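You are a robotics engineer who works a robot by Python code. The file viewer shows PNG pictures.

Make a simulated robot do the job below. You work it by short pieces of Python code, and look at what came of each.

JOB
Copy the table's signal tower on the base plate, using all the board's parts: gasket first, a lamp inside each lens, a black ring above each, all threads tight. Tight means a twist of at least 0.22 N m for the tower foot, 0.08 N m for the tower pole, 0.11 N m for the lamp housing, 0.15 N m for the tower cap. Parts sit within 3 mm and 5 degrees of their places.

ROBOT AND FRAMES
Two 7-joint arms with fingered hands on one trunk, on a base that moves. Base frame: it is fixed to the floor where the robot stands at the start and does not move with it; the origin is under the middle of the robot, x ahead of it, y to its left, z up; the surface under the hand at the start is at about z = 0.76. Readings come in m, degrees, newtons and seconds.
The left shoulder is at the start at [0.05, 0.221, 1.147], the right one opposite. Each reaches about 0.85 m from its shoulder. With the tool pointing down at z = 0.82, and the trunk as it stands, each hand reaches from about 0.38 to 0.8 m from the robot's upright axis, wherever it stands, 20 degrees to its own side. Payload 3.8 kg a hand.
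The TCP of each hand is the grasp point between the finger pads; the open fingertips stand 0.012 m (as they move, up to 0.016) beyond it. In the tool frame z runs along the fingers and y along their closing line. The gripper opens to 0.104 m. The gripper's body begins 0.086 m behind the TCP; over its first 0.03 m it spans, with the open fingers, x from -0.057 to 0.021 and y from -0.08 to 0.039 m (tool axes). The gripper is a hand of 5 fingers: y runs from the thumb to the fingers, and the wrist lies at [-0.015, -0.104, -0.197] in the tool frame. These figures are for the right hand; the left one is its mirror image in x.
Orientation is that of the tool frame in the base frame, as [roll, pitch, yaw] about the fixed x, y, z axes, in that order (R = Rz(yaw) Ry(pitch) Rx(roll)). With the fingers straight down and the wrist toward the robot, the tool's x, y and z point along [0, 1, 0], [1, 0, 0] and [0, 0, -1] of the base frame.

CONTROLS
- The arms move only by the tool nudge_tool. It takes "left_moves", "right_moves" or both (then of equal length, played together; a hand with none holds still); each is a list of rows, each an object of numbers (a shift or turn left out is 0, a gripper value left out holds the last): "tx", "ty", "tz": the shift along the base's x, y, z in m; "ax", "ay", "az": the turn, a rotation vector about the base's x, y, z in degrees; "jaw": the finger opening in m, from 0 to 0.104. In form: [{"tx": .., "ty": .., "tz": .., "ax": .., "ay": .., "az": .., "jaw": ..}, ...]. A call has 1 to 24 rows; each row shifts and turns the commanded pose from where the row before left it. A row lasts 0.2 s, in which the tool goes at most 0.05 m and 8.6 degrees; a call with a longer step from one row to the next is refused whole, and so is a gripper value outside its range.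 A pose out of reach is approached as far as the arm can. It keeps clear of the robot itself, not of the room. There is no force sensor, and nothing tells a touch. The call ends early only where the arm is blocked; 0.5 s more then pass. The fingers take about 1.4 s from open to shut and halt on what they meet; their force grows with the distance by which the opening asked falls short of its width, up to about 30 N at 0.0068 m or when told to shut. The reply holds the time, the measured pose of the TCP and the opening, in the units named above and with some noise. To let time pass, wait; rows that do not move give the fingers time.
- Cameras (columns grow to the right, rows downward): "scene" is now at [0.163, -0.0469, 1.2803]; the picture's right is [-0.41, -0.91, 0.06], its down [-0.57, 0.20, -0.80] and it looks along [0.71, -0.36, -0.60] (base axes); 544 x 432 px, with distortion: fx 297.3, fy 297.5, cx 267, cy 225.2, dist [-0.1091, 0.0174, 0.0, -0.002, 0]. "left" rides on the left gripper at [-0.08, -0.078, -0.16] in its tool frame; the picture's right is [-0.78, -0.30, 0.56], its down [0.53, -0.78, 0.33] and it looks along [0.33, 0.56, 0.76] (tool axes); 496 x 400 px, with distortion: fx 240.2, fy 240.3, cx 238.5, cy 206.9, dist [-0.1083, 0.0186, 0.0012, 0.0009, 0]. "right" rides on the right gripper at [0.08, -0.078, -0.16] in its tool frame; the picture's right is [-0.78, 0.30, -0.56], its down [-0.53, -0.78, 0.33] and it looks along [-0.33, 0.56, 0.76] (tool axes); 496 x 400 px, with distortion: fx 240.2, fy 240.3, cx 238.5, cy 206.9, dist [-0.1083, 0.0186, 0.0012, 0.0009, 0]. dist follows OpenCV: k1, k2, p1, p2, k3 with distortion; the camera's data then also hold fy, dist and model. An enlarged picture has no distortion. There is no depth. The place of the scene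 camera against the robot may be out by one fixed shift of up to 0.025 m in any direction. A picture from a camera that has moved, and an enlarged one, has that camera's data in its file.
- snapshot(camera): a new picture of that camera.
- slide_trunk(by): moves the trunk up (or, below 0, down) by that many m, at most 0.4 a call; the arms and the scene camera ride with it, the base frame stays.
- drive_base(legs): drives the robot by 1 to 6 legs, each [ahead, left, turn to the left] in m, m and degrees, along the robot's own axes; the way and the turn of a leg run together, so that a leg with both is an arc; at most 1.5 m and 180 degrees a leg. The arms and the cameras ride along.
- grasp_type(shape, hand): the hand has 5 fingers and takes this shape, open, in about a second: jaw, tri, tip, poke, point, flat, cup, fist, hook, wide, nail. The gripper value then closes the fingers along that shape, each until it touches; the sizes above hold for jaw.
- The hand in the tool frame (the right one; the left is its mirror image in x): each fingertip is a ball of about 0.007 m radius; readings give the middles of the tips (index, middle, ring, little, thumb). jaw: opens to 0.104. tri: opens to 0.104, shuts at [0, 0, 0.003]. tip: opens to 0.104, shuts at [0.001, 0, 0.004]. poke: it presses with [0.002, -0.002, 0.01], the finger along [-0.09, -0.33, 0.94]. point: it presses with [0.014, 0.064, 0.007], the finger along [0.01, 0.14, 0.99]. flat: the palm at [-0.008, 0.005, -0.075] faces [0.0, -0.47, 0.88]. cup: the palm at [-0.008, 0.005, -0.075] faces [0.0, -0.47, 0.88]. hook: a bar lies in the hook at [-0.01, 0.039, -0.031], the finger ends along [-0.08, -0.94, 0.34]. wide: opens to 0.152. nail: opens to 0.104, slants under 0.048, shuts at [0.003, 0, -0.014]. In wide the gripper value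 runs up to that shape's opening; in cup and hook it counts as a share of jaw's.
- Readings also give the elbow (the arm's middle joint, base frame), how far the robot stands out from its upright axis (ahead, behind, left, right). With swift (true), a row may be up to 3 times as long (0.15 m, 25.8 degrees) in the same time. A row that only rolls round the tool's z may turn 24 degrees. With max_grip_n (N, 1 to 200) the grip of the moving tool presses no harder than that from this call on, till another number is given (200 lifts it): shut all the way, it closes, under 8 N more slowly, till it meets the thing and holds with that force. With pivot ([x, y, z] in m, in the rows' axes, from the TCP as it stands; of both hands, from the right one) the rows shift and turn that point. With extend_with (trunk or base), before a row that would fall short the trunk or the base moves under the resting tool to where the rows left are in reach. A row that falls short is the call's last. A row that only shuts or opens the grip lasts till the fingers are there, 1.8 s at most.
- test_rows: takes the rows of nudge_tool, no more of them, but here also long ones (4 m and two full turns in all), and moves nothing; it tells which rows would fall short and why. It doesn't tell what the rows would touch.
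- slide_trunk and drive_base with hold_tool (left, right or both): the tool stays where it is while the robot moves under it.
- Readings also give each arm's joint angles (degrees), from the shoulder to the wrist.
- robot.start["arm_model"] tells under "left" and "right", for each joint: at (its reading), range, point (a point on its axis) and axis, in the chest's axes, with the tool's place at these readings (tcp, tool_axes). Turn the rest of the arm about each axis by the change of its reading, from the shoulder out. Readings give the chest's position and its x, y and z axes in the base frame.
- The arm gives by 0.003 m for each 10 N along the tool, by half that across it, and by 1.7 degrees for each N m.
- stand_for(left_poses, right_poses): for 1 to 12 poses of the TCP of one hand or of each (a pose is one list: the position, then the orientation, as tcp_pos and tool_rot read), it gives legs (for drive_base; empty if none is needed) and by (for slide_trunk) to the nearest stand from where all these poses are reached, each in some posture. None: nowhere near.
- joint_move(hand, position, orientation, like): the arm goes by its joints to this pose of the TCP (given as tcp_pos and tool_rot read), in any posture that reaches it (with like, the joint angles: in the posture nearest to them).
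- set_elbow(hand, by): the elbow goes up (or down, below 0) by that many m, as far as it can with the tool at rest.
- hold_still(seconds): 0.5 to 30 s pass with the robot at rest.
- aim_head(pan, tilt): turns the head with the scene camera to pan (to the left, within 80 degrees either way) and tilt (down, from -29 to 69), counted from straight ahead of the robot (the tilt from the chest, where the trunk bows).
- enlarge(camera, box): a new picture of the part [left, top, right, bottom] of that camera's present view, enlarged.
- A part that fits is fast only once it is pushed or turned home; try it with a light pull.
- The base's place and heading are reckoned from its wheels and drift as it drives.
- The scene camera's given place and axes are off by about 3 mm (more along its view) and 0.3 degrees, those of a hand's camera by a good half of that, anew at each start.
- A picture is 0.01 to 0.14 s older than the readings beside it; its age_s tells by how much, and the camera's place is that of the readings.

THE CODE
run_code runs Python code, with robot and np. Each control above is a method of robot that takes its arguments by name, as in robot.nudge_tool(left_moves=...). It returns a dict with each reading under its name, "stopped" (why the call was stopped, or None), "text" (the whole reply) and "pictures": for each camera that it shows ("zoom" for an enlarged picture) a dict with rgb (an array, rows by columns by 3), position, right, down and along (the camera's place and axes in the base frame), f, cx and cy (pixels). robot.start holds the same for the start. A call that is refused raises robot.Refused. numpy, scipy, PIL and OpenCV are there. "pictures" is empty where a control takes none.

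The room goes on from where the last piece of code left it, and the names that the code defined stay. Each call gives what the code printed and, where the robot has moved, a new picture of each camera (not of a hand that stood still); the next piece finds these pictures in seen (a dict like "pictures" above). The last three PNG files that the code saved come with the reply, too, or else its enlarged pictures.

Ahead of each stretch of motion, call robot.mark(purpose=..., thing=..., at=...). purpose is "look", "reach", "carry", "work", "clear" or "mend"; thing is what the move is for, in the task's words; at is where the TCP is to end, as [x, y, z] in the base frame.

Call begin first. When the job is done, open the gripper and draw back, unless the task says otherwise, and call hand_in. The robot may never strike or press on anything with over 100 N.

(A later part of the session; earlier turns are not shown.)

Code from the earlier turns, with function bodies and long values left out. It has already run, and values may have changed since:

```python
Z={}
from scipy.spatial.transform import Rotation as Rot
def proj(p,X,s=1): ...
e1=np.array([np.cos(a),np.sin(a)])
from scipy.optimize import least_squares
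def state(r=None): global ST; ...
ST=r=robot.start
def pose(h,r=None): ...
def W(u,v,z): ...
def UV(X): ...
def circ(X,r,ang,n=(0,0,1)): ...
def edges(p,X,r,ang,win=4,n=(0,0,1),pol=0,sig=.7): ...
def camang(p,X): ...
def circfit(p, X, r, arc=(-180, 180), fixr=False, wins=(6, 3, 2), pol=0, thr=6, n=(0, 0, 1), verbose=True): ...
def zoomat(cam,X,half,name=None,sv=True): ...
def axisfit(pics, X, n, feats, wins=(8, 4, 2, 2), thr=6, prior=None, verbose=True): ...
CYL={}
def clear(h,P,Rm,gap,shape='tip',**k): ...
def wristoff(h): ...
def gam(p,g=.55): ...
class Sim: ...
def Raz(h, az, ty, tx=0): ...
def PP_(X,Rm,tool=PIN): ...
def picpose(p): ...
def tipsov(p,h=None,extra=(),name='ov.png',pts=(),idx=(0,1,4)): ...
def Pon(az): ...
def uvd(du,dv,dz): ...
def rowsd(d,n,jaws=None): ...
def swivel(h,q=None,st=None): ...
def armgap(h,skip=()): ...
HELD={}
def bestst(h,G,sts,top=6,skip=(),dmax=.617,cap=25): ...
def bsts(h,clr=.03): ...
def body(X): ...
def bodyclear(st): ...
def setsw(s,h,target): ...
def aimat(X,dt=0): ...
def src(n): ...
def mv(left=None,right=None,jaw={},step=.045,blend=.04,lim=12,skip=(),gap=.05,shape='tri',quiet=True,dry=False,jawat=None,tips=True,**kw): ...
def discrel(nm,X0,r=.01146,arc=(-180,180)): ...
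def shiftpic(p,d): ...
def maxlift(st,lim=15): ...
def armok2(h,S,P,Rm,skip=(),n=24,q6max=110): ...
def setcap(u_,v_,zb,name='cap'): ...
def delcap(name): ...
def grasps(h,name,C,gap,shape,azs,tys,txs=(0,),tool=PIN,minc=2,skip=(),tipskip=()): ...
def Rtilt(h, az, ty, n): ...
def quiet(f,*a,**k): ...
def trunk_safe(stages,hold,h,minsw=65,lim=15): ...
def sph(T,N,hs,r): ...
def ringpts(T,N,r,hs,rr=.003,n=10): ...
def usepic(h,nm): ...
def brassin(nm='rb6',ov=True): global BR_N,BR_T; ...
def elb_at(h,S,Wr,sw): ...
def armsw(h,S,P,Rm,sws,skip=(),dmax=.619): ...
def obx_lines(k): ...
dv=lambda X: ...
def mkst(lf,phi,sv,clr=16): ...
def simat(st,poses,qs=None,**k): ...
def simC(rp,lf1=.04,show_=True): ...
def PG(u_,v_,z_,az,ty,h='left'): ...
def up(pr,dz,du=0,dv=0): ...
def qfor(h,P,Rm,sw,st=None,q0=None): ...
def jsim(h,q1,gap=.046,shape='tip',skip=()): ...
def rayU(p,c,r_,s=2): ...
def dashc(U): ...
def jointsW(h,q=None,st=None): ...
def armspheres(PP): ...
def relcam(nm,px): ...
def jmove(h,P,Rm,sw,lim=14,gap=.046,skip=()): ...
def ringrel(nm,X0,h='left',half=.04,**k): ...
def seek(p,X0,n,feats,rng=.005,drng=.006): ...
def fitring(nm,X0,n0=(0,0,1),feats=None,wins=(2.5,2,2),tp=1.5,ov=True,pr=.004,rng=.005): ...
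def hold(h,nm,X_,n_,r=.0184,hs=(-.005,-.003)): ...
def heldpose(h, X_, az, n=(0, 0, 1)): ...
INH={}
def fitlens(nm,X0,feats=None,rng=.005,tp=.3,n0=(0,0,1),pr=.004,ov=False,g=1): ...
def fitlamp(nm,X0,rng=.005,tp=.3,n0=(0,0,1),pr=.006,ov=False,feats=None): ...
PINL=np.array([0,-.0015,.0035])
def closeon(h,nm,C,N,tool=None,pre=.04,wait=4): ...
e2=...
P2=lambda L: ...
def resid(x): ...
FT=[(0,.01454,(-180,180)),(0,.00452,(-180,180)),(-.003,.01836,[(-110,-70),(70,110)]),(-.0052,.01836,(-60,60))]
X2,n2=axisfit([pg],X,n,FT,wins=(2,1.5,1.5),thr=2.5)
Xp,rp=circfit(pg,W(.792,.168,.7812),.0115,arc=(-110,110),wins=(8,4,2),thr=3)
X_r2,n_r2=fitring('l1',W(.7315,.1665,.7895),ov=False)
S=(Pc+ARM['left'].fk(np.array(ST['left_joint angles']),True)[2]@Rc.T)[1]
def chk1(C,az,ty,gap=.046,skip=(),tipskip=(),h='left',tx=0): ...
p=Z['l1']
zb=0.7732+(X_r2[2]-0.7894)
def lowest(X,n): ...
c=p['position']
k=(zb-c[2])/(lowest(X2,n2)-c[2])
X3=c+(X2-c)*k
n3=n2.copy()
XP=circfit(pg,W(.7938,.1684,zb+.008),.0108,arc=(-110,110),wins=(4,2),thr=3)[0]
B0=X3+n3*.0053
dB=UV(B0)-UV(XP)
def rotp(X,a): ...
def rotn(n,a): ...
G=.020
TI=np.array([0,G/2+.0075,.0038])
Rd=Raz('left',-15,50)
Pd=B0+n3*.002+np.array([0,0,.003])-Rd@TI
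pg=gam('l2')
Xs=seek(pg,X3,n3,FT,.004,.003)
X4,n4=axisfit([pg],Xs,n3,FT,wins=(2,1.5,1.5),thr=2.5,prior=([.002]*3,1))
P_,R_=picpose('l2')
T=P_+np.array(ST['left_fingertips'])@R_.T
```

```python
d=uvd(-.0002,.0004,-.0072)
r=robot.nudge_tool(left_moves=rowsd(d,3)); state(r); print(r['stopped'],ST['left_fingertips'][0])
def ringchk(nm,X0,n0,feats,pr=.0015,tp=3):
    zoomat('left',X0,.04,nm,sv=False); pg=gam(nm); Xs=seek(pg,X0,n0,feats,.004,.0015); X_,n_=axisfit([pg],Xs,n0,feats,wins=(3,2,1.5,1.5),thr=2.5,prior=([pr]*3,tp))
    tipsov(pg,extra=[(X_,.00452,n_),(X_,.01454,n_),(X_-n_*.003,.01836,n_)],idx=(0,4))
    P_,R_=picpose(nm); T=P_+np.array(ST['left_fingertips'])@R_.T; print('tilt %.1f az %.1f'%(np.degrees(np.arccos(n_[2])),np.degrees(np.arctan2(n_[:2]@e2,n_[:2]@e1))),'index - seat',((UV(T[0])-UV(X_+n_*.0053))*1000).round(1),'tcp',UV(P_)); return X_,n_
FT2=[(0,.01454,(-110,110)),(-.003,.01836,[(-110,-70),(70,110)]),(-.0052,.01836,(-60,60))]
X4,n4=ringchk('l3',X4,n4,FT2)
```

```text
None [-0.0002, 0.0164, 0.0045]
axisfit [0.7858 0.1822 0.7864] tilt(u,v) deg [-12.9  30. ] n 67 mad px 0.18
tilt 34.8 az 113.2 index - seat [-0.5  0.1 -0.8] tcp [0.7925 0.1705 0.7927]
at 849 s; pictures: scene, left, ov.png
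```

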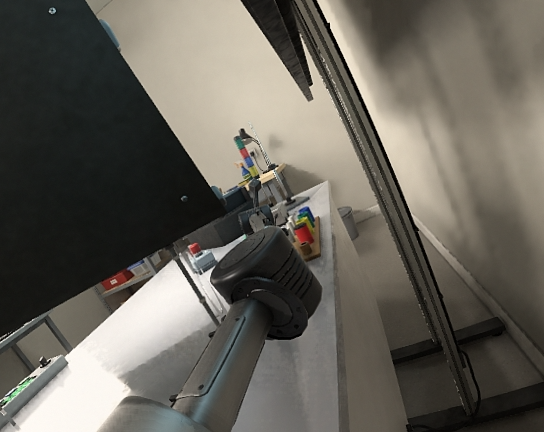

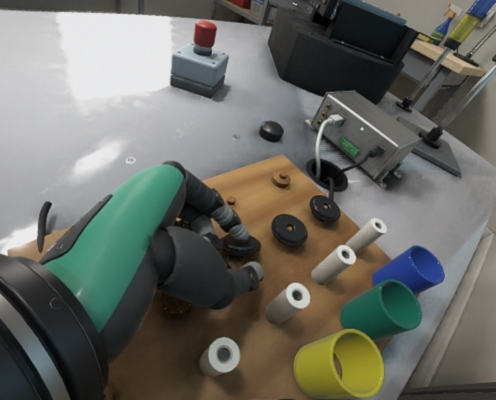

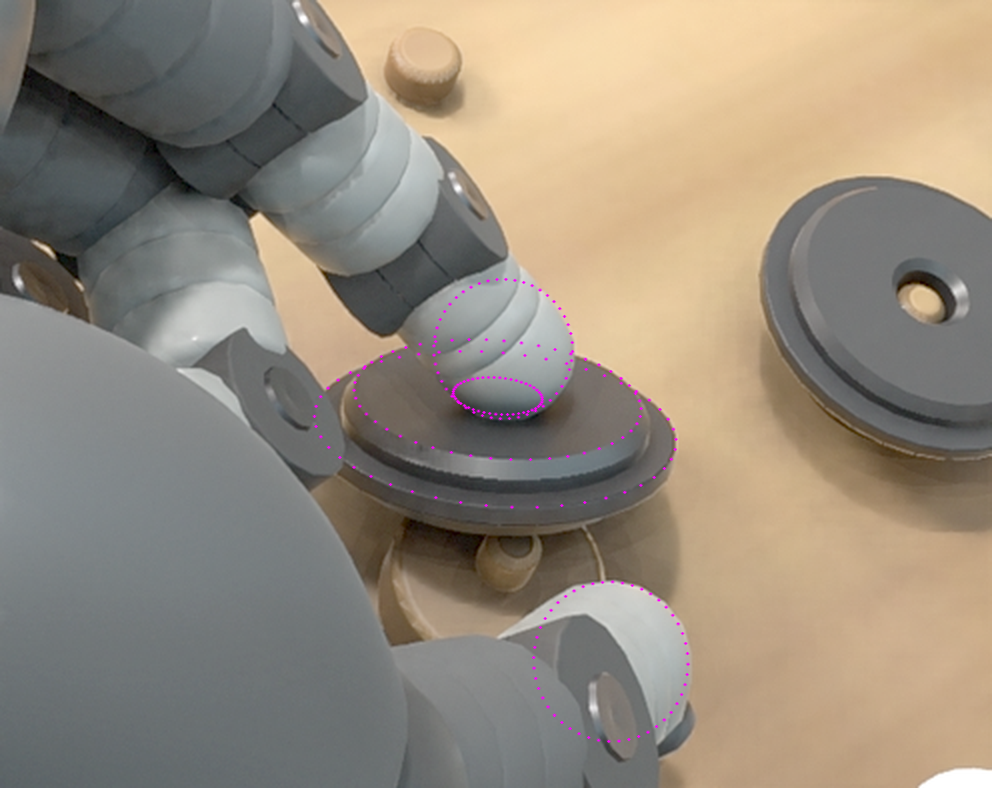

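```python
def arcdrag(a0,a1,n,dz=0,dr=0):
    pts=[rotp(B0,a) for a in np.linspace(a0,a1,n+1)]; rows=[]
    for i in range(n):
        rad=(pts[i+1]-XP); rad[2]=0; rad/=np.linalg.norm(rad)
        d=pts[i+1]-pts[i]+rad*dr/n+np.array([0,0,dz if i==0 else 0]); rows.append(dict(tx=float(d[0]),ty=float(d[1]),tz=float(d[2])))
    r=robot.nudge_tool(left_moves=rows); state(r); print(r['stopped'],r['time'],r['left_fingertips'][0]); return r
arcdrag(0,-32,6,dz=-.0008)
X5,n5=ringchk('l4',rotp(X4,-28),rotn(n4,-28),FT2,tp=10)
```

```text
None 850.6 [-0.0002, 0.0181, 0.0031]
axisfit [0.7934 0.185  0.7852] tilt(u,v) deg [ 8.5 30.6] n 78 mad px 0.15
tilt 33.6 az 74.5 index - seat [0.5 0.  1.3] tcp [0.8027 0.1714 0.7928]
at 851 s; pictures: scene, left, ov.png
```

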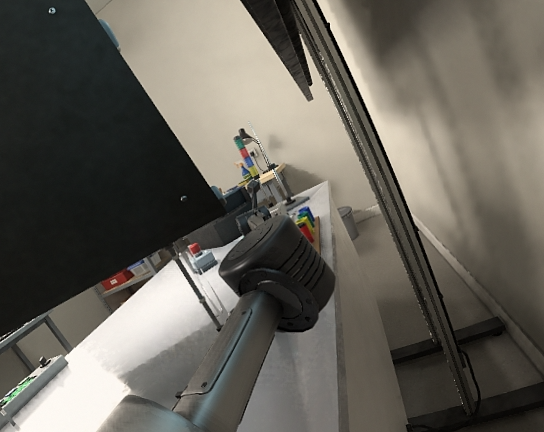

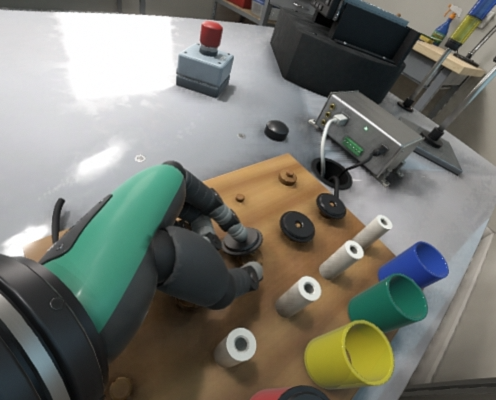

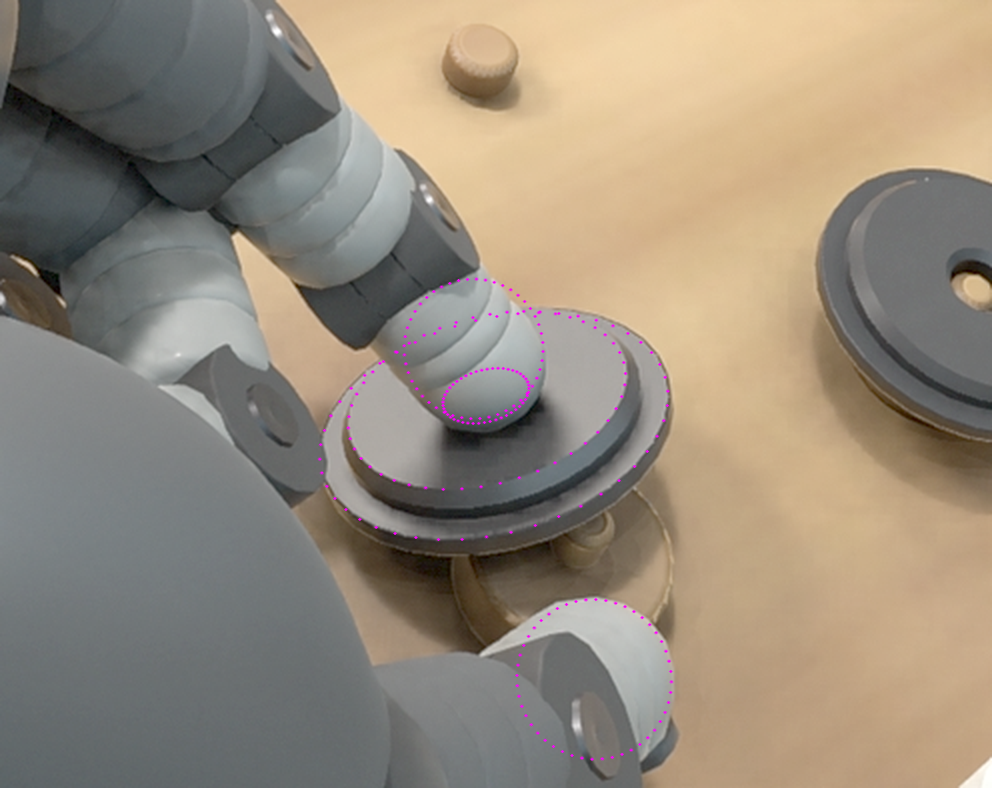

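```python
arcdrag(-32,-66,6,dz=-.001,dr=-.0005)
X5,n5=ringchk('l5',rotp(X5,-33),rotn(n5,-33),[(0,.01454,(-130,130)),(-.003,.01836,[(-140,-70),(70,140)]),(-.0052,.01836,(-50,50))],tp=10)
```

```text
None 852.3 [-0.0004, 0.017, 0.0043]
axisfit [0.8001 0.1833 0.7887] tilt(u,v) deg [20.5 22.8] n 74 mad px 0.30
tilt 32.3 az 48.1 index - seat [-0.3 -1.2 -2.5] tcp [0.8103 0.1692 0.7932]
at 852 s; pictures: scene, left, ov.png
```

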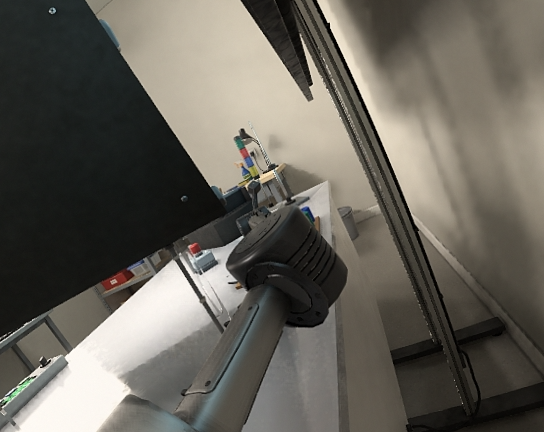

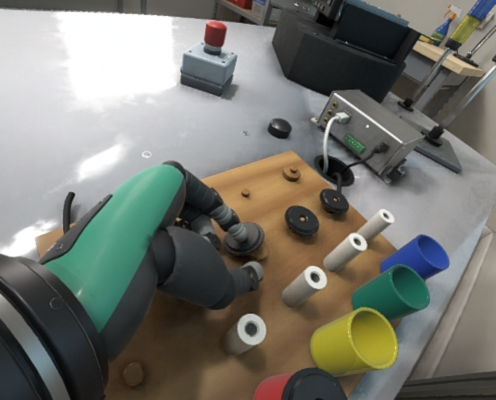

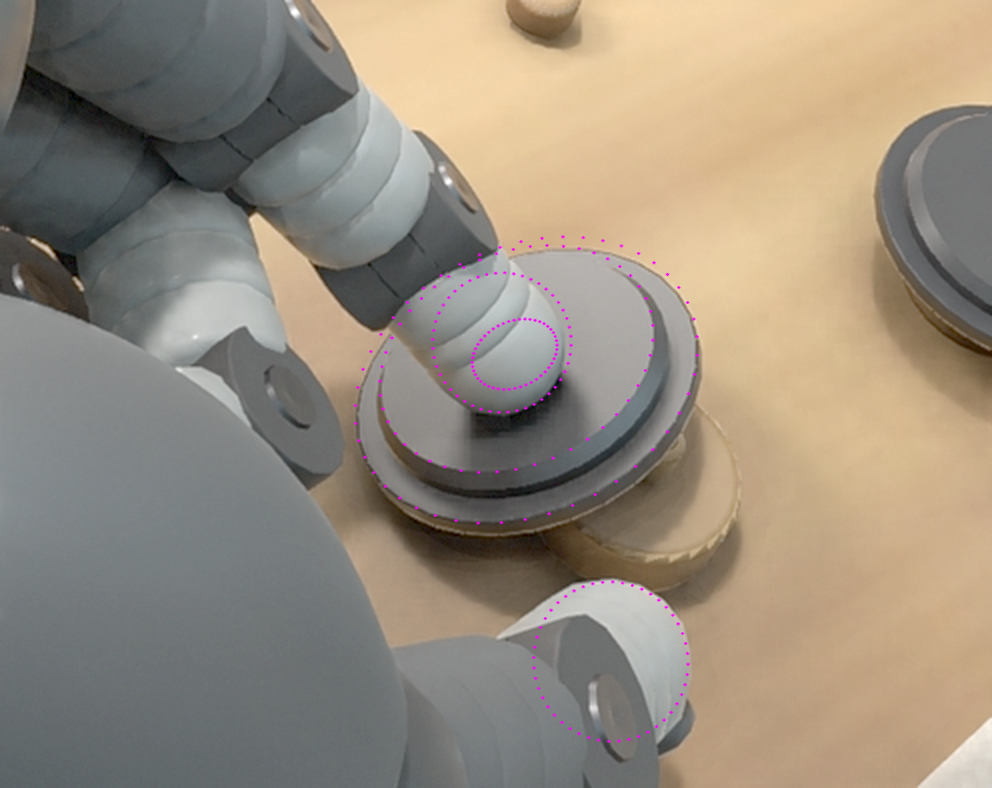

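```python
pg=gam('l5'); FT3=[(0,.01454,(-120,120)),(-.003,.01836,(-180,180)),(-.0052,.01836,(-50,50))]
for ww in [(6,4,2,1.5)]:
    X6,n6=axisfit([pg],X5+(X5-pg['position'])*.012,n5,FT3,wins=ww,thr=2.5,prior=([.004]*3,10))
tipsov(pg,extra=[(X6,.00452,n6),(X6,.01454,n6),(X6-n6*.003,.01836,n6)],idx=(0,4))
P_,R_=picpose('l5'); T=P_+np.array(ST['left_fingertips'])@R_.T; print('tilt %.1f az %.1f'%(np.degrees(np.arccos(n6[2])),np.degrees(np.arctan2(n6[:2]@e2,n6[:2]@e1))),'index - seat',((UV(T[0])-UV(X6+n6*.0053))*1000).round(1),lowest(X6,n6))
XP5=circfit(pg,XP,.0108,arc=(-40,110),fixr=True,wins=(8,4,2),thr=3)[0]; d=UV(X6)-UV(XP5); print(np.hypot(*d[:2]),np.degrees(np.arctan2(d[1],d[0])))
```

```text
axisfit [0.7995 0.1833 0.7875] tilt(u,v) deg [18.6 24.9] n 119 mad px 0.19
tilt 32.8 az 53.3 index - seat [ 0.4 -1.4 -1.3] 0.7727683393688471
circle [0.7931 0.1678 0.7798] dia 21.60 n 24 mad 0.10
0.016846803663357782 67.54976114269331
at 852 s; pictures: ov.png
```

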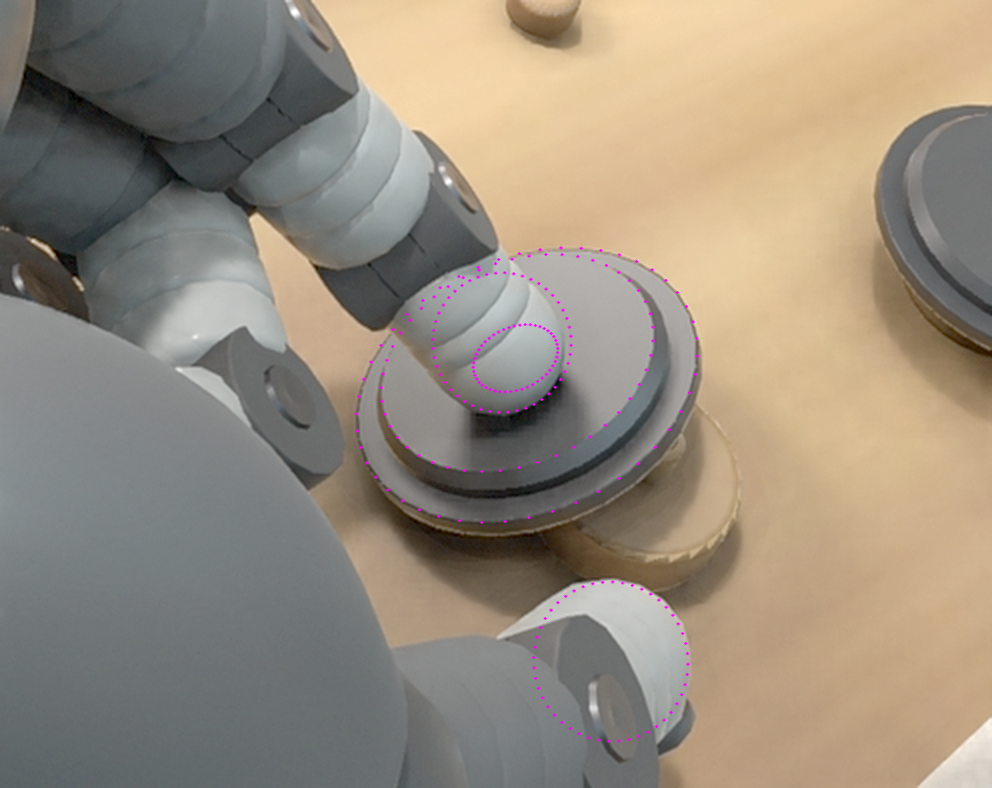

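```python
P_,R_=picpose('l5')
for a in (-80,-96):
    P=P_+rotp(B0,a)-rotp(B0,-66); print(a,clear('left',P,R_,.02,'tip',skip=('ring3','st2'),top=4),armsw('left',S,P,R_,(-85,-100,-110),skip=('ring3',))[0])
print(swivel('left'))
arcdrag(-66,-95,6,dz=-.0003,dr=-.0003)
X6,n6=ringchk('l6',rotp(X6,-28),rotn(n6,-28),FT3,pr=.003,tp=10)
XP5=circfit(gam('l6'),XP,.0108,arc=(0,130),fixr=True,wins=(8,4,2),thr=3)[0]; d=UV(X6)-UV(XP5); print(np.hypot(*d[:2]),np.degrees(np.arctan2(d[1],d[0])),lowest(X6,n6))
```

```text
-80 [(4.8, 'ped4', 'ring'), (5.8, 'ped3', 'tip'), (5.9, 'lamp4', 'thumb'), (7.1, 'board', 'little')] (21.6, 'hood', 'wr')
-96 [(1.6, 'lamp4', 'thumb'), (3.5, 'rpeg4', 'ring'), (3.7, 'ped4', 'ring'), (5.1, 'ped3', 'tip')] (22.7, 'hood', 'wr')
(-102.3, 0.108)
None 854.0 [-0.0004, 0.017, 0.0043]
axisfit [0.8065 0.1775 0.7817] tilt(u,v) deg [28.8 12.5] n 54 mad px 0.28
tilt 33.3 az 23.5 index - seat [ 1.1 -2.   4.6] tcp [0.8189 0.1616 0.7932]
circle [0.7919 0.1688 0.7798] dia 21.60 n 20 mad 0.09
0.017033084352711246 30.91172507676542 0.7668780285416259
at 854 s; pictures: scene, left, ov.png
```

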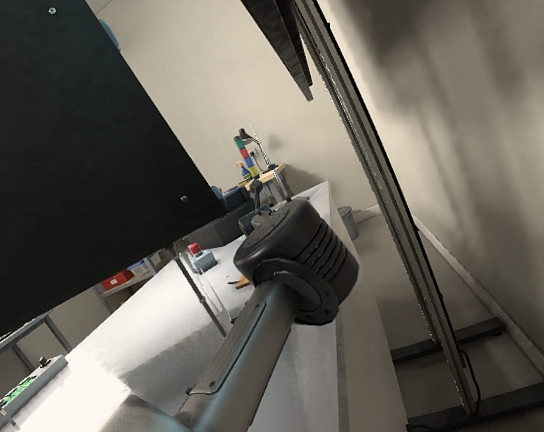

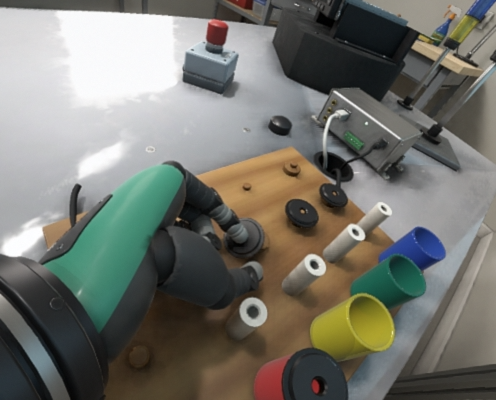

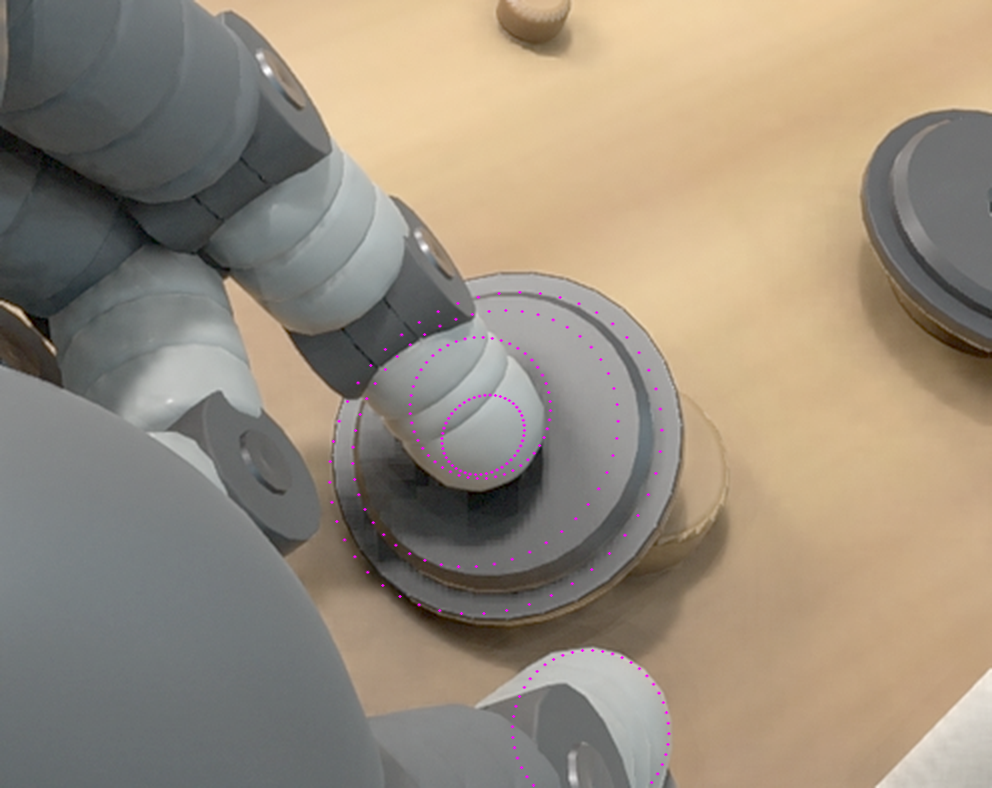

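```python
def nof(az,t): return np.r_[(e1*np.cos(np.radians(az))+e2*np.sin(np.radians(az)))*np.sin(np.radians(t)),np.cos(np.radians(t))]
def aztilt(n): return round(float(np.degrees(np.arctan2(n[:2]@e2,n[:2]@e1))),1),round(float(np.degrees(np.arccos(n[2]))),1)
def manring(nm,sets,X0,n0,prior=None):
    p=Z[nm]; a=np.linspace(0,2*np.pi,720)
    def resid(x):
        X=x[:3]; n=np.r_[x[3:5],1.]; n/=np.linalg.norm(n); out=[]
        for pts,h_,r_ in sets:
            c=proj(p,circ(X+n*h_,r_,a,n)); out+=list(np.linalg.norm(P2(pts)[:,None]-c[None],axis=2).min(1))
        return np.array(out)
    s=least_squares(resid,np.r_[X0,n0[:2]/n0[2]],x_scale=[.001]*3+[.02]*2,loss='soft_l1'); n=np.r_[s.x[3:],1.]; n/=np.linalg.norm(n); print(UV(s.x[:3]),aztilt(n),abs(s.fun).max().round(1)); return s.x[:3],n
X6,n6=manring('l6',[([(505,272),(600,298),(660,360),(683,440),(665,520),(600,595),(500,621),(400,595),(335,470)],-.003,.01836),([(637,420),(615,505),(560,558),(490,575),(410,545),(600,340)],0,.01454)],W(.805,.178,.787),nof(30,33))
pg=gam('l6'); X6,n6=axisfit([pg],X6,n6,FT3,wins=(2,1.5,1.5),thr=2.5,prior=([.003]*3,5)); print(aztilt(n6),lowest(X6,n6))
tipsov(pg,extra=[(X6,.00452,n6),(X6,.01454,n6),(X6-n6*.003,.01836,n6)],idx=(0,4))
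d=UV(X6)-UV(XP5); print(np.hypot(*d[:2]),np.degrees(np.arctan2(d[1],d[0])))
```

```text
[0.8074 0.1753 0.7854] (3.4, 32.8) 2.5
axisfit [0.808  0.1752 0.7863] tilt(u,v) deg [30.5  3.5] n 104 mad px 0.27
(6.6, 32.4) 0.7715573834166065
0.017260436234830815 21.802214118919782
at 854 s; pictures: ov.png
```

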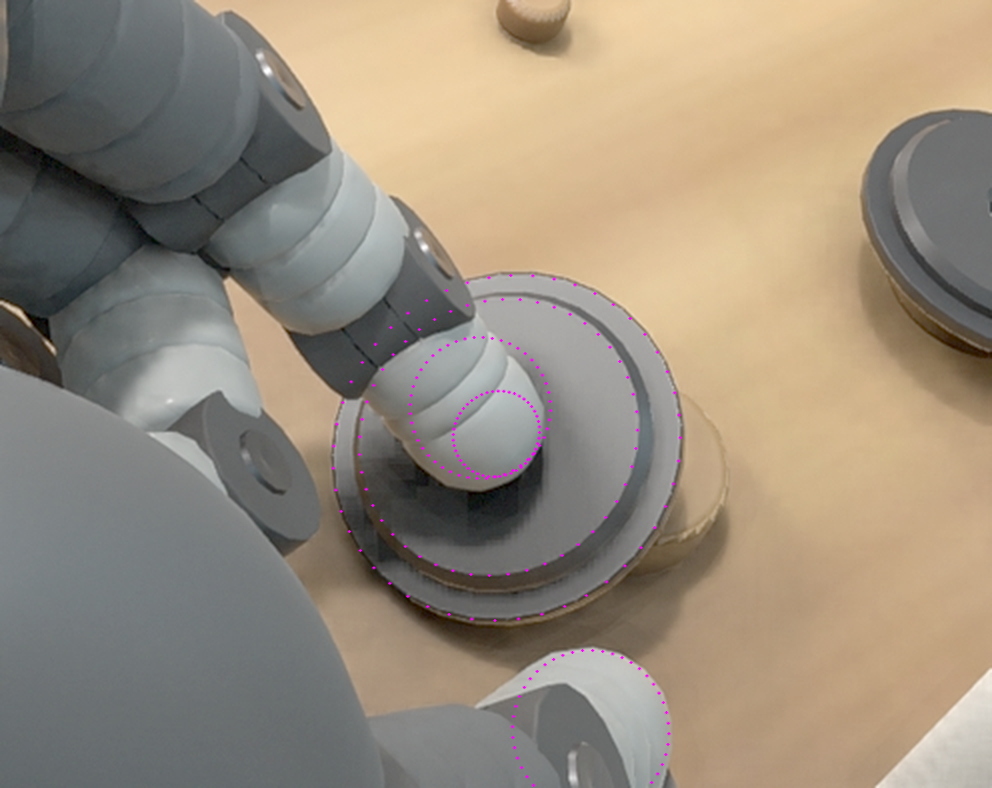

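```python
arcdrag(-95,-87,2,dr=-.0003)
def leanfit(nm,X0,n0,feats=FT3,half=.04,new=True):
    if new: zoomat('left',X0,half,nm,sv=False)
    pg=gam(nm); az,t=aztilt(n0); best=None
    import io,contextlib
    for da in (0,-10,10,20,-20):
        nn=nof(az+da,t); Xs=seek(pg,X0,nn,feats,.004,.003)
        X_,n_=axisfit([pg],Xs,nn,feats,wins=(4,2,1.5,1.5),thr=2.5,prior=([.003]*3,10),verbose=False)
        sc_=0
        for f in feats:
            arcs=f[2] if isinstance(f[2][0],(list,tuple)) else [f[2]]; ang=camang(pg,X_)+np.radians(np.concatenate([np.arange(a_,b_,5.) for a_,b_ in arcs]))
            E,w=edges(pg,X_+n_*f[0],f[1],ang,1.5,n_,0); c_=proj(pg,circ(X_+n_*f[0],f[1],ang,n_)); sc_+=((np.linalg.norm(E-c_,axis=1)<.5)&(w>2.5)).sum()
        if best is None or sc_>best[0]: best=(sc_,X_,n_)
    sc_,X_,n_=best; tipsov(pg,extra=[(X_,.00452,n_),(X_,.01454,n_),(X_-n_*.003,.01836,n_)],idx=(0,4)); print('score',sc_,UV(X_),aztilt(n_),'low %.4f'%lowest(X_,n_)); return X_,n_
X7,n7=leanfit('l7',rotp(X6,5),nof(20,32.5))
```

```text
None 855.0 [0.0001, 0.016, 0.0046]
score 89 [0.807  0.1736 0.7873] (31.8, 33.0) low 0.7725
at 855 s; pictures: scene, left, ov.png
```

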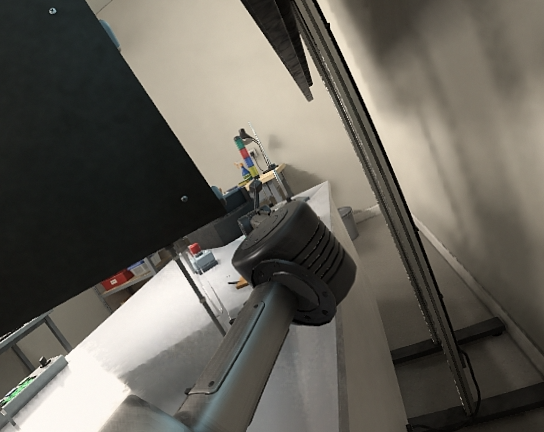

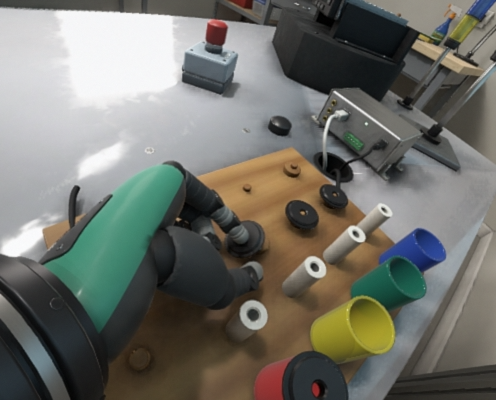

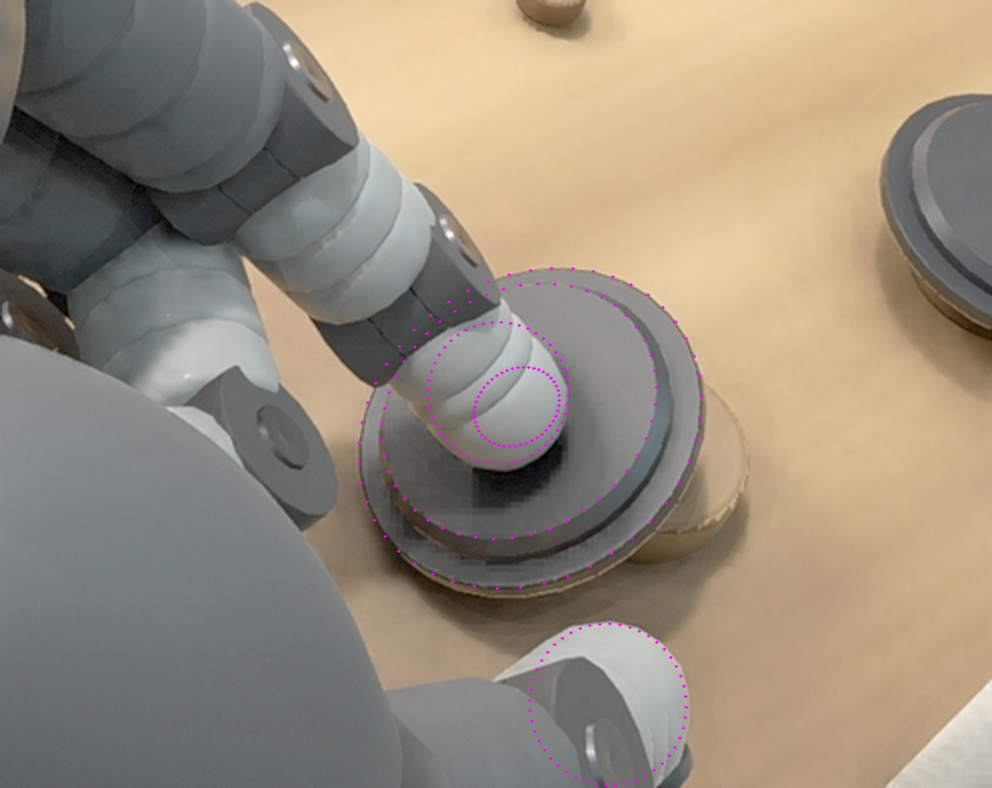

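```python
P_,R_=usepic('left','l7')
C=X7-n7*.0041; Rg=Raz('left',-14,47); Pg=C+n7*.009-Rg@PINL
robot.mark(purpose='reach',thing='black ring',at=(C-n7*.002-Rg@PINL).tolist())
P1=P_+n7*.004+np.array([0,0,.002]); P2_=C+n7*.0155-Rg@PINL
for P,Rm,g in [(P1,R_,.02),(P2_,Rg,.046),(Pg,Rg,.046)]: print(clear('left',P,Rm,g,'tip',skip=('ring3','st2'),top=3),armsw('left',S,P,Rm,(-85,-100,-110),skip=('ring3',)))
def rows_to(h,poses,jaws,start=None):
    P,Rm=start or pose(h); rows=[]
    for (Pn,Rn),j in zip(poses,jaws):
        d=Pn-P; w=Rot.from_matrix(Rn@Rm.T).as_rotvec(degrees=True); r_=dict(tx=float(d[0]),ty=float(d[1]),tz=float(d[2]),ax=float(w[0]),ay=float(w[1]),az=float(w[2]))
        if j is not None: r_['jaw']=float(j)
        rows.append(r_); P,Rm=Pn,Rn
    return rows
from scipy.spatial.transform import Slerp
def lerp(a,b,t): return (a[0]+(b[0]-a[0])*t,Slerp([0,1],Rot.from_matrix([a[1],b[1]]))(t).as_matrix())
A0,A1,A2,A3=(P_,R_),(P1,R_),(P2_,Rg),(Pg,Rg)
rows=rows_to('left',[lerp(A0,A1,.4),A1,lerp(A1,A2,.35),lerp(A1,A2,.7),A2,lerp(A2,A3,.3),A3],[None,None,.029,.038,.046,.046,.046])
r=robot.nudge_tool(left_moves=rows); state(r); print(r['stopped'],r['left_finger_gap'],swivel('left'),armgap('left'))
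FT4=FT3+[(0,.00452,(-180,180))]
X8,n8=leanfit('l8',X7,nof(25,33),FT4)
```

```text
[(3.3, 'lamp4', 'thumb'), (8.1, 'rpeg4', 'ring'), (9.0, 'ped4', 'ring')] ((16.6, 'hood', 'wr'), np.float64(0.5787940233998689))
[(3.4, 'hood', 'wrist'), (12.8, 'lamp4', 'thumb'), (16.0, 'board', 'tip')] ((3.3, 'hood', 'wr'), np.float64(0.5898135740657708))
[(9.4, 'hood', 'wrist'), (10.6, 'board', 'tip'), (10.6, 'lamp4', 'thumb')] ((9.3, 'hood', 'wr'), np.float64(0.5922073856267269))
None 0.0445 (-105.1, 0.099) [(16.0, 'hood', 'wr'), (28.8, 'dash', 'fore')]
score 165 [0.8075 0.1763 0.7871] (31.0, 31.7) low 0.7725
at 857 s; pictures: scene, left, ov.png
```

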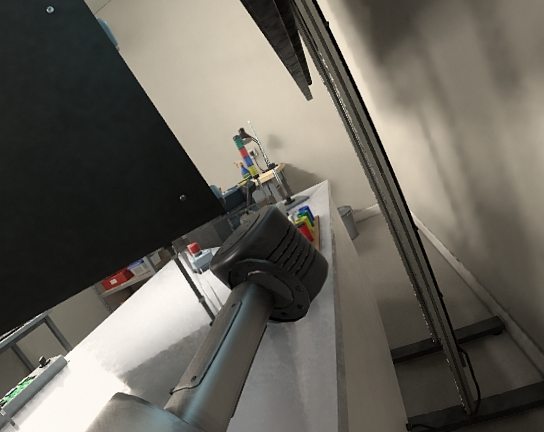

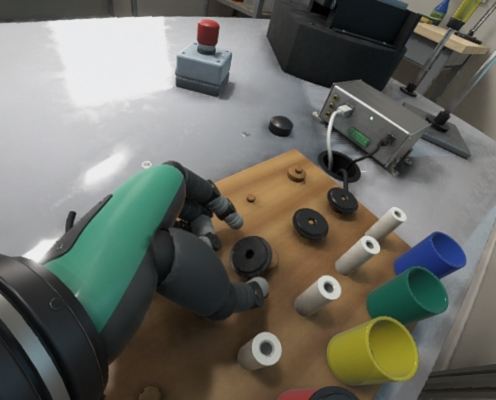

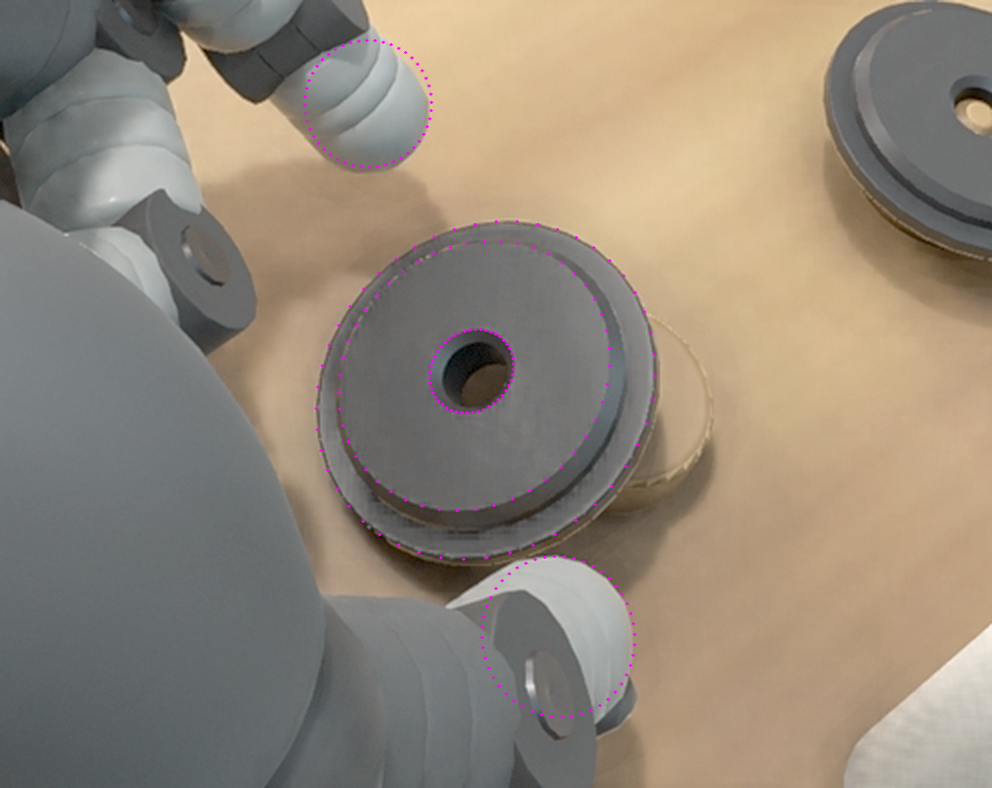

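```python
usepic('left','l8'); C=X8-n8*.0041
Rg=Rtilt('left',-12,45,n8); Pg=C-n8*.0018-Rg@PINL
print(clear('left',Pg,Rg,.044,'tip',skip=('ring3','st2'),top=4),armsw('left',S,Pg,Rg,(-85,-100,-110),skip=('ring3',)))
INH['left']=(Rg.T@(X8-Pg),Rg.T@n8); HELD['left']=ringpts(*INH['left'],.0184,(-.005,-.003)); print(INH['left'])
def pin(u_,v_,z_,az,ty): return PP_(W(u_,v_,z_),Raz('left',az,ty),PINL)
CYL.pop('ring3',None)
cu=UV(C)
for path in [[(Pg,Rg),(Pg+np.array([0,0,.008]),Rg),pin(cu[0]+.002,.170,.812,-20,51),pin(.812,.155,.836,-26,52),pin(.828,.115,.848,-26,45),pin(.846,.075,.848,-18,30),pin(.8487,.068,.842,-15,27)]]:
    s=Sim(held=HELD,gap=.034,shape='tip',skip=('st2',))
    for i,w in enumerate(path):
        s.arms('w%d'%i,blend=.01,left=[w]); L=sorted((v[0],k[0],v[1]) for k,v in s.worst.items() if k[0]!='self' and k[1]=='l'); print(i,L[:3],'err %.4f'%s.err,swivel('left',s.q['left'])); s.worst={}
```

```text
[(-0.1, 'board', 'tip'), (-0.1, 'bpeg', 'ring'), (5.7, 'hood', 'wrist'), (11.3, 'ped3', 'tip')] ((5.5, 'hood', 'wr'), np.float64(0.6029748266339257))
(array([-0.0014, -0.0015, -0.0022]), array([-0.234 , -0.    , -0.9722]))
0 [(-1.4, 'board', 'held'), (-0.1, 'bpeg', 'ring'), (1.0, 'rpeg3', 'held')] err 0.0000 (-109.9, 0.078)
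1 [(-2.5, 'hood', 'wr'), (3.1, 'board', 'held'), (4.3, 'bpeg', 'ring')] err 0.0001 (-109.7, 0.077)
2 [(-2.3, 'hood', 'wr'), (10.0, 'board', 'held'), (11.6, 'bpeg', 'ring')] err 0.0001 (-95.7, 0.096)
3 [(13.7, 'hood', 'wrist'), (15.2, 'lamp4', 'thumb'), (17.0, 'lamp3', 'tip')] err 0.0001 (-87.3, 0.089)
4 [(15.5, 'st1', 'tip'), (18.8, 'lamp4', 'held'), (19.6, 'red', 'tip')] err 0.0001 (-88.4, 0.084)
5 [(12.6, 'st1', 'tip'), (14.4, 'dash', 'fore'), (17.1, 'red', 'tip')] err 0.0002 (-96.6, 0.063)
6 [(7.7, 'st1', 'tip'), (11.1, 'dash', 'fore'), (12.1, 'red', 'tip')] err 0.0002 (-98.8, 0.061)
at 857 s; pictures: none, as the robot has not moved
```

```python
Rg=Rtilt('left',-14,46.5,n8); Pg=C-n8*.0016-Rg@PINL
print(clear('left',Pg,Rg,.044,'tip',skip=('st2',),top=4),armsw('left',S,Pg,Rg,(-85,-100,-110)))
INH['left']=(Rg.T@(X8-Pg),Rg.T@n8); HELD['left']=ringpts(*INH['left'],.0184,(-.005,-.003)); print(INH['left'])
path=[(Pg,Rg),(Pg+np.array([0,0,.004]),Rg),pin(cu[0]+.002,.172,.800,-20,51),pin(.810,.165,.820,-26,53),pin(.815,.150,.838,-28,52),pin(.828,.115,.848,-27,45),pin(.846,.075,.848,-20,32),pin(.8487,.068,.843,-18,28)]
s=Sim(held=HELD,gap=.034,shape='tip',skip=('st2',))
for i,w in enumerate(path):
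    s.arms('w%d'%i,blend=.01,left=[w]); L=sorted((v[0],k[0],v[1]) for k,v in s.worst.items() if k[0]!='self' and k[1]=='l'); print(i,L[:3],'err %.4f'%s.err,swivel('left',s.q['left']),np.linalg.norm(w[0]+w[1]@wristoff('left')-S).round(3)); s.worst={}
```

```text
[(-1.0, 'bpeg', 'ring'), (-0.5, 'board', 'tip'), (7.8, 'hood', 'wrist'), (10.9, 'ped3', 'tip')] ((7.6, 'hood', 'wr'), np.float64(0.6010433137854335))
(array([-0.0015, -0.0015, -0.002 ]), array([-0.2626,  0.    , -0.9649]))
0 [(-1.3, 'board', 'held'), (-1.0, 'bpeg', 'ring'), (1.0, 'rpeg3', 'held')] err 0.0000 (-109.5, 0.082) 0.601
1 [(1.1, 'board', 'held'), (1.2, 'bpeg', 'ring'), (3.4, 'rpeg3', 'held')] err 0.0000 (-109.4, 0.081) 0.601
2 [(5.2, 'hood', 'wr'), (5.3, 'board', 'held'), (6.3, 'bpeg', 'ring')] err 0.0000 (-95.9, 0.098) 0.591
3 [(9.0, 'lamp4', 'thumb'), (16.6, 'lamp3', 'tip'), (17.2, 'ped4', 'little')] err 0.0000 (-87.2, 0.092) 0.595
4 [(15.9, 'lamp3', 'tip'), (16.6, 'lamp4', 'thumb'), (28.4, 'hood', 'wrist')] err 0.0000 (-85.1, 0.087) 0.598
5 [(15.6, 'st1', 'tip'), (19.0, 'lamp4', 'held'), (19.7, 'red', 'tip')] err 0.0000 (-87.4, 0.081) 0.601
6 [(12.7, 'st1', 'tip'), (17.2, 'red', 'tip'), (21.5, 'lamp4', 'held')] err 0.0002 (-94.7, 0.069) 0.607
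7 [(8.7, 'st1', 'tip'), (13.1, 'red', 'tip'), (15.9, 'dash', 'fore')] err 0.0002 (-96.4, 0.06) 0.612
at 857 s; pictures: none, as the robot has not moved
```

```python
A0=pose('left'); A1=(Pg+n8*.0008,Rg)
r=robot.nudge_tool(left_moves=rows_to('left',[lerp(A0,A1,.4),lerp(A0,A1,.8),A1],[None,.042,.042])); state(r); print(r['stopped'],r['left_finger_gap'],armgap('left'))
X9,n9=leanfit('l9',X8,n8,FT4)
def relring(nm,X_,n_,h='left'):
    P_,R_=picpose(nm); Cn=R_.T@(X_-n_*.0041-P_); Nn=R_.T@n_; T=np.array(ST[h+'_fingertips'])[[0,4]]
    ex=np.cross([0,1,0],Nn); ex/=np.linalg.norm(ex); print('centre in tool',(Cn*1000).round(1),'axis',Nn.round(3),'| nominal pinch: up %.1f side %.1f along %.1f'%((PINL-Cn)@Nn*1000,(PINL-Cn)@ex*1000,(PINL-Cn)[1]*1000),'| tips up',((T-Cn)@Nn*1000).round(1),'side',((T-Cn)@ex*1000).round(1),'gap',ST[h+'_finger_gap'],'t',ST['time'])
relring('l9',X9,n9)
```

```text
None 0.0415 [(12.4, 'hood', 'wr'), (24.9, 'dash', 'fore')]
score 157 [0.808  0.1763 0.7876] (31.0, 32.0) low 0.7729
centre in tool [-0.4 -0.6  2.3] axis [-0.26   0.001 -0.966] | nominal pinch: up -1.3 side -0.1 along -0.9 | tips up [-2.1 -0.5] side [ 0.2 -0.7] gap 0.0415 t 857.9
at 858 s; pictures: scene, left, ov.png
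```

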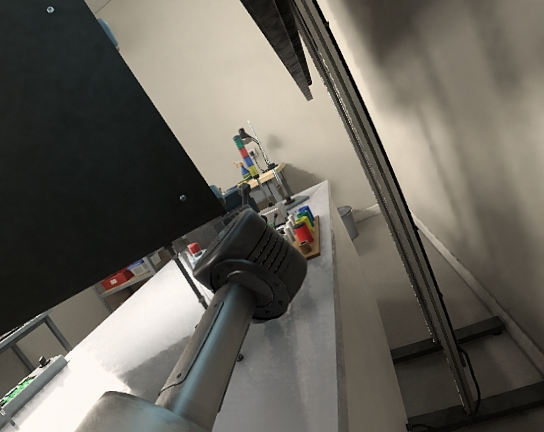

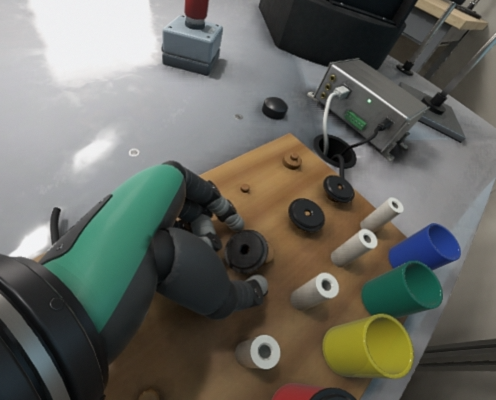

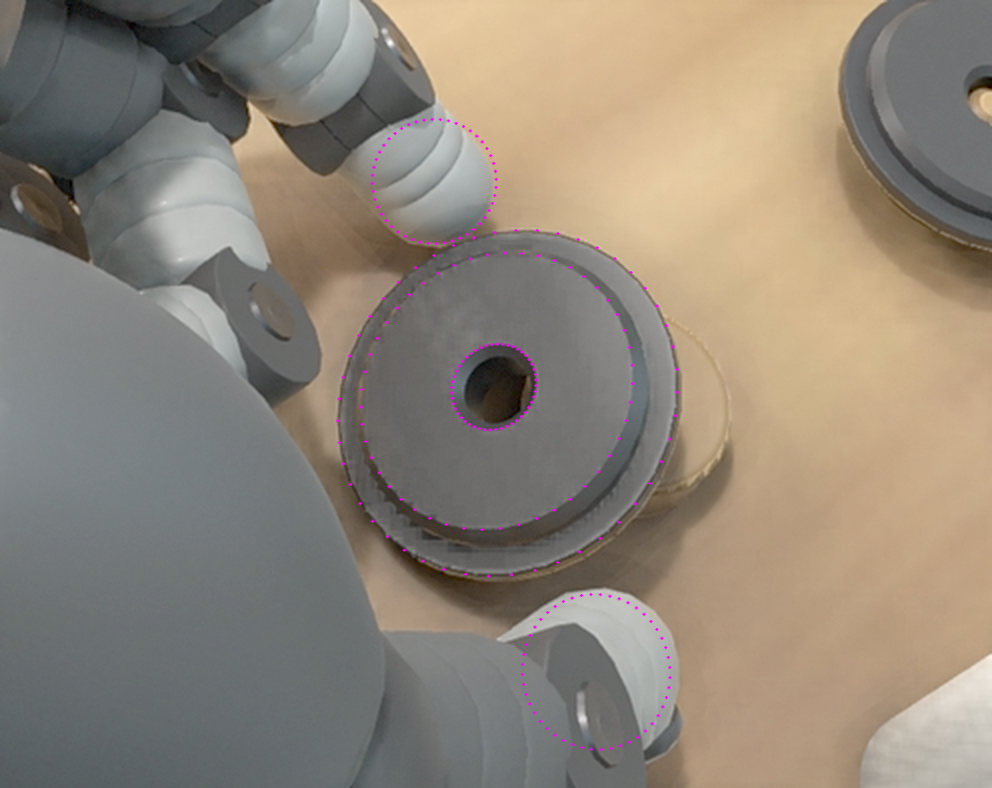

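```python
closeon('left','l9',X9-n9*(.0041+.0016),2,pre=.042,wait=3)
XA,nA=leanfit('l10',X9,n9,FT4); relring('l10',XA,nA)
```

```text
shift [-0.9 -0.3 -0.3]
859.3 0.0335 [[-0.0006, 0.0217, 0.0033], [0.0007, -0.0265, 0.0033], [0.0084, -0.0045, -0.0504]] None
score 152 [0.8081 0.1759 0.7872] (28.5, 31.8) low 0.7726
centre in tool [ 0.3 -2.9  2. ] axis [-0.259 -0.022 -0.966] | nominal pinch: up -1.4 side 0.7 along 1.4 | tips up [-1.6 -0.9] side [ 1.2 -0. ] gap 0.0335 t 859.3
at 859 s; pictures: scene, left, ov.png
```

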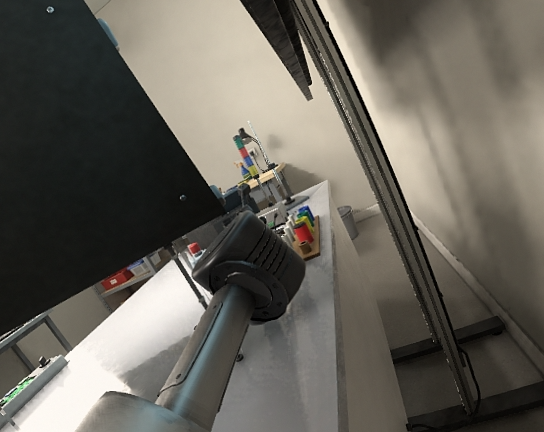

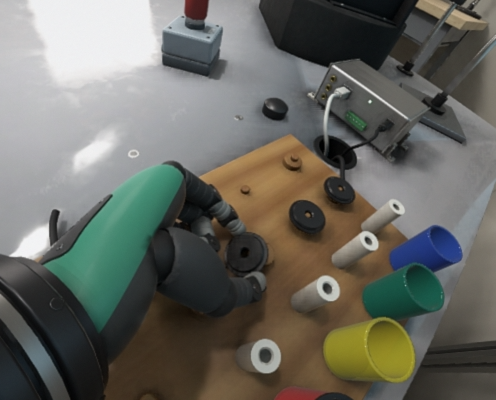

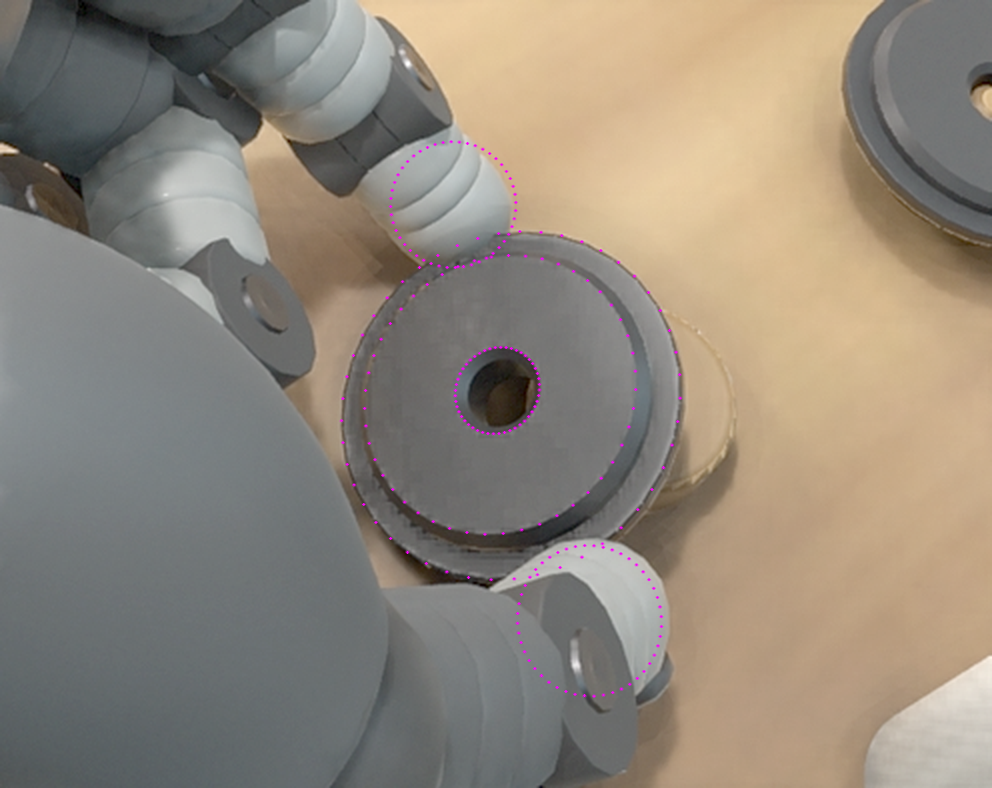

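```python
robot.mark(purpose='carry',thing='black ring',at=pin(.8487,.068,.830,-18,28)[0].tolist())
r=robot.nudge_tool(left_moves=rowsd(np.array([0,0,.0035]),2)); state(r); print(r['stopped'],r['left_finger_gap'],armgap('left'))
XA,nA=leanfit('l11',XA+np.array([0,0,.003]),nA,FT4); relring('l11',XA,nA)
```

```text
None 0.0336 [(10.2, 'hood', 'wr'), (24.8, 'dash', 'fore')]
score 160 [0.8081 0.1759 0.7892] (29.0, 31.9) low 0.7745
centre in tool [ 0.3 -2.8  1.9] axis [-0.259 -0.016 -0.966] | nominal pinch: up -1.5 side 0.7 along 1.3 | tips up [-1.5 -1. ] side [1.3 0. ] gap 0.0336 t 859.9
at 860 s; pictures: scene, left, ov.png
```

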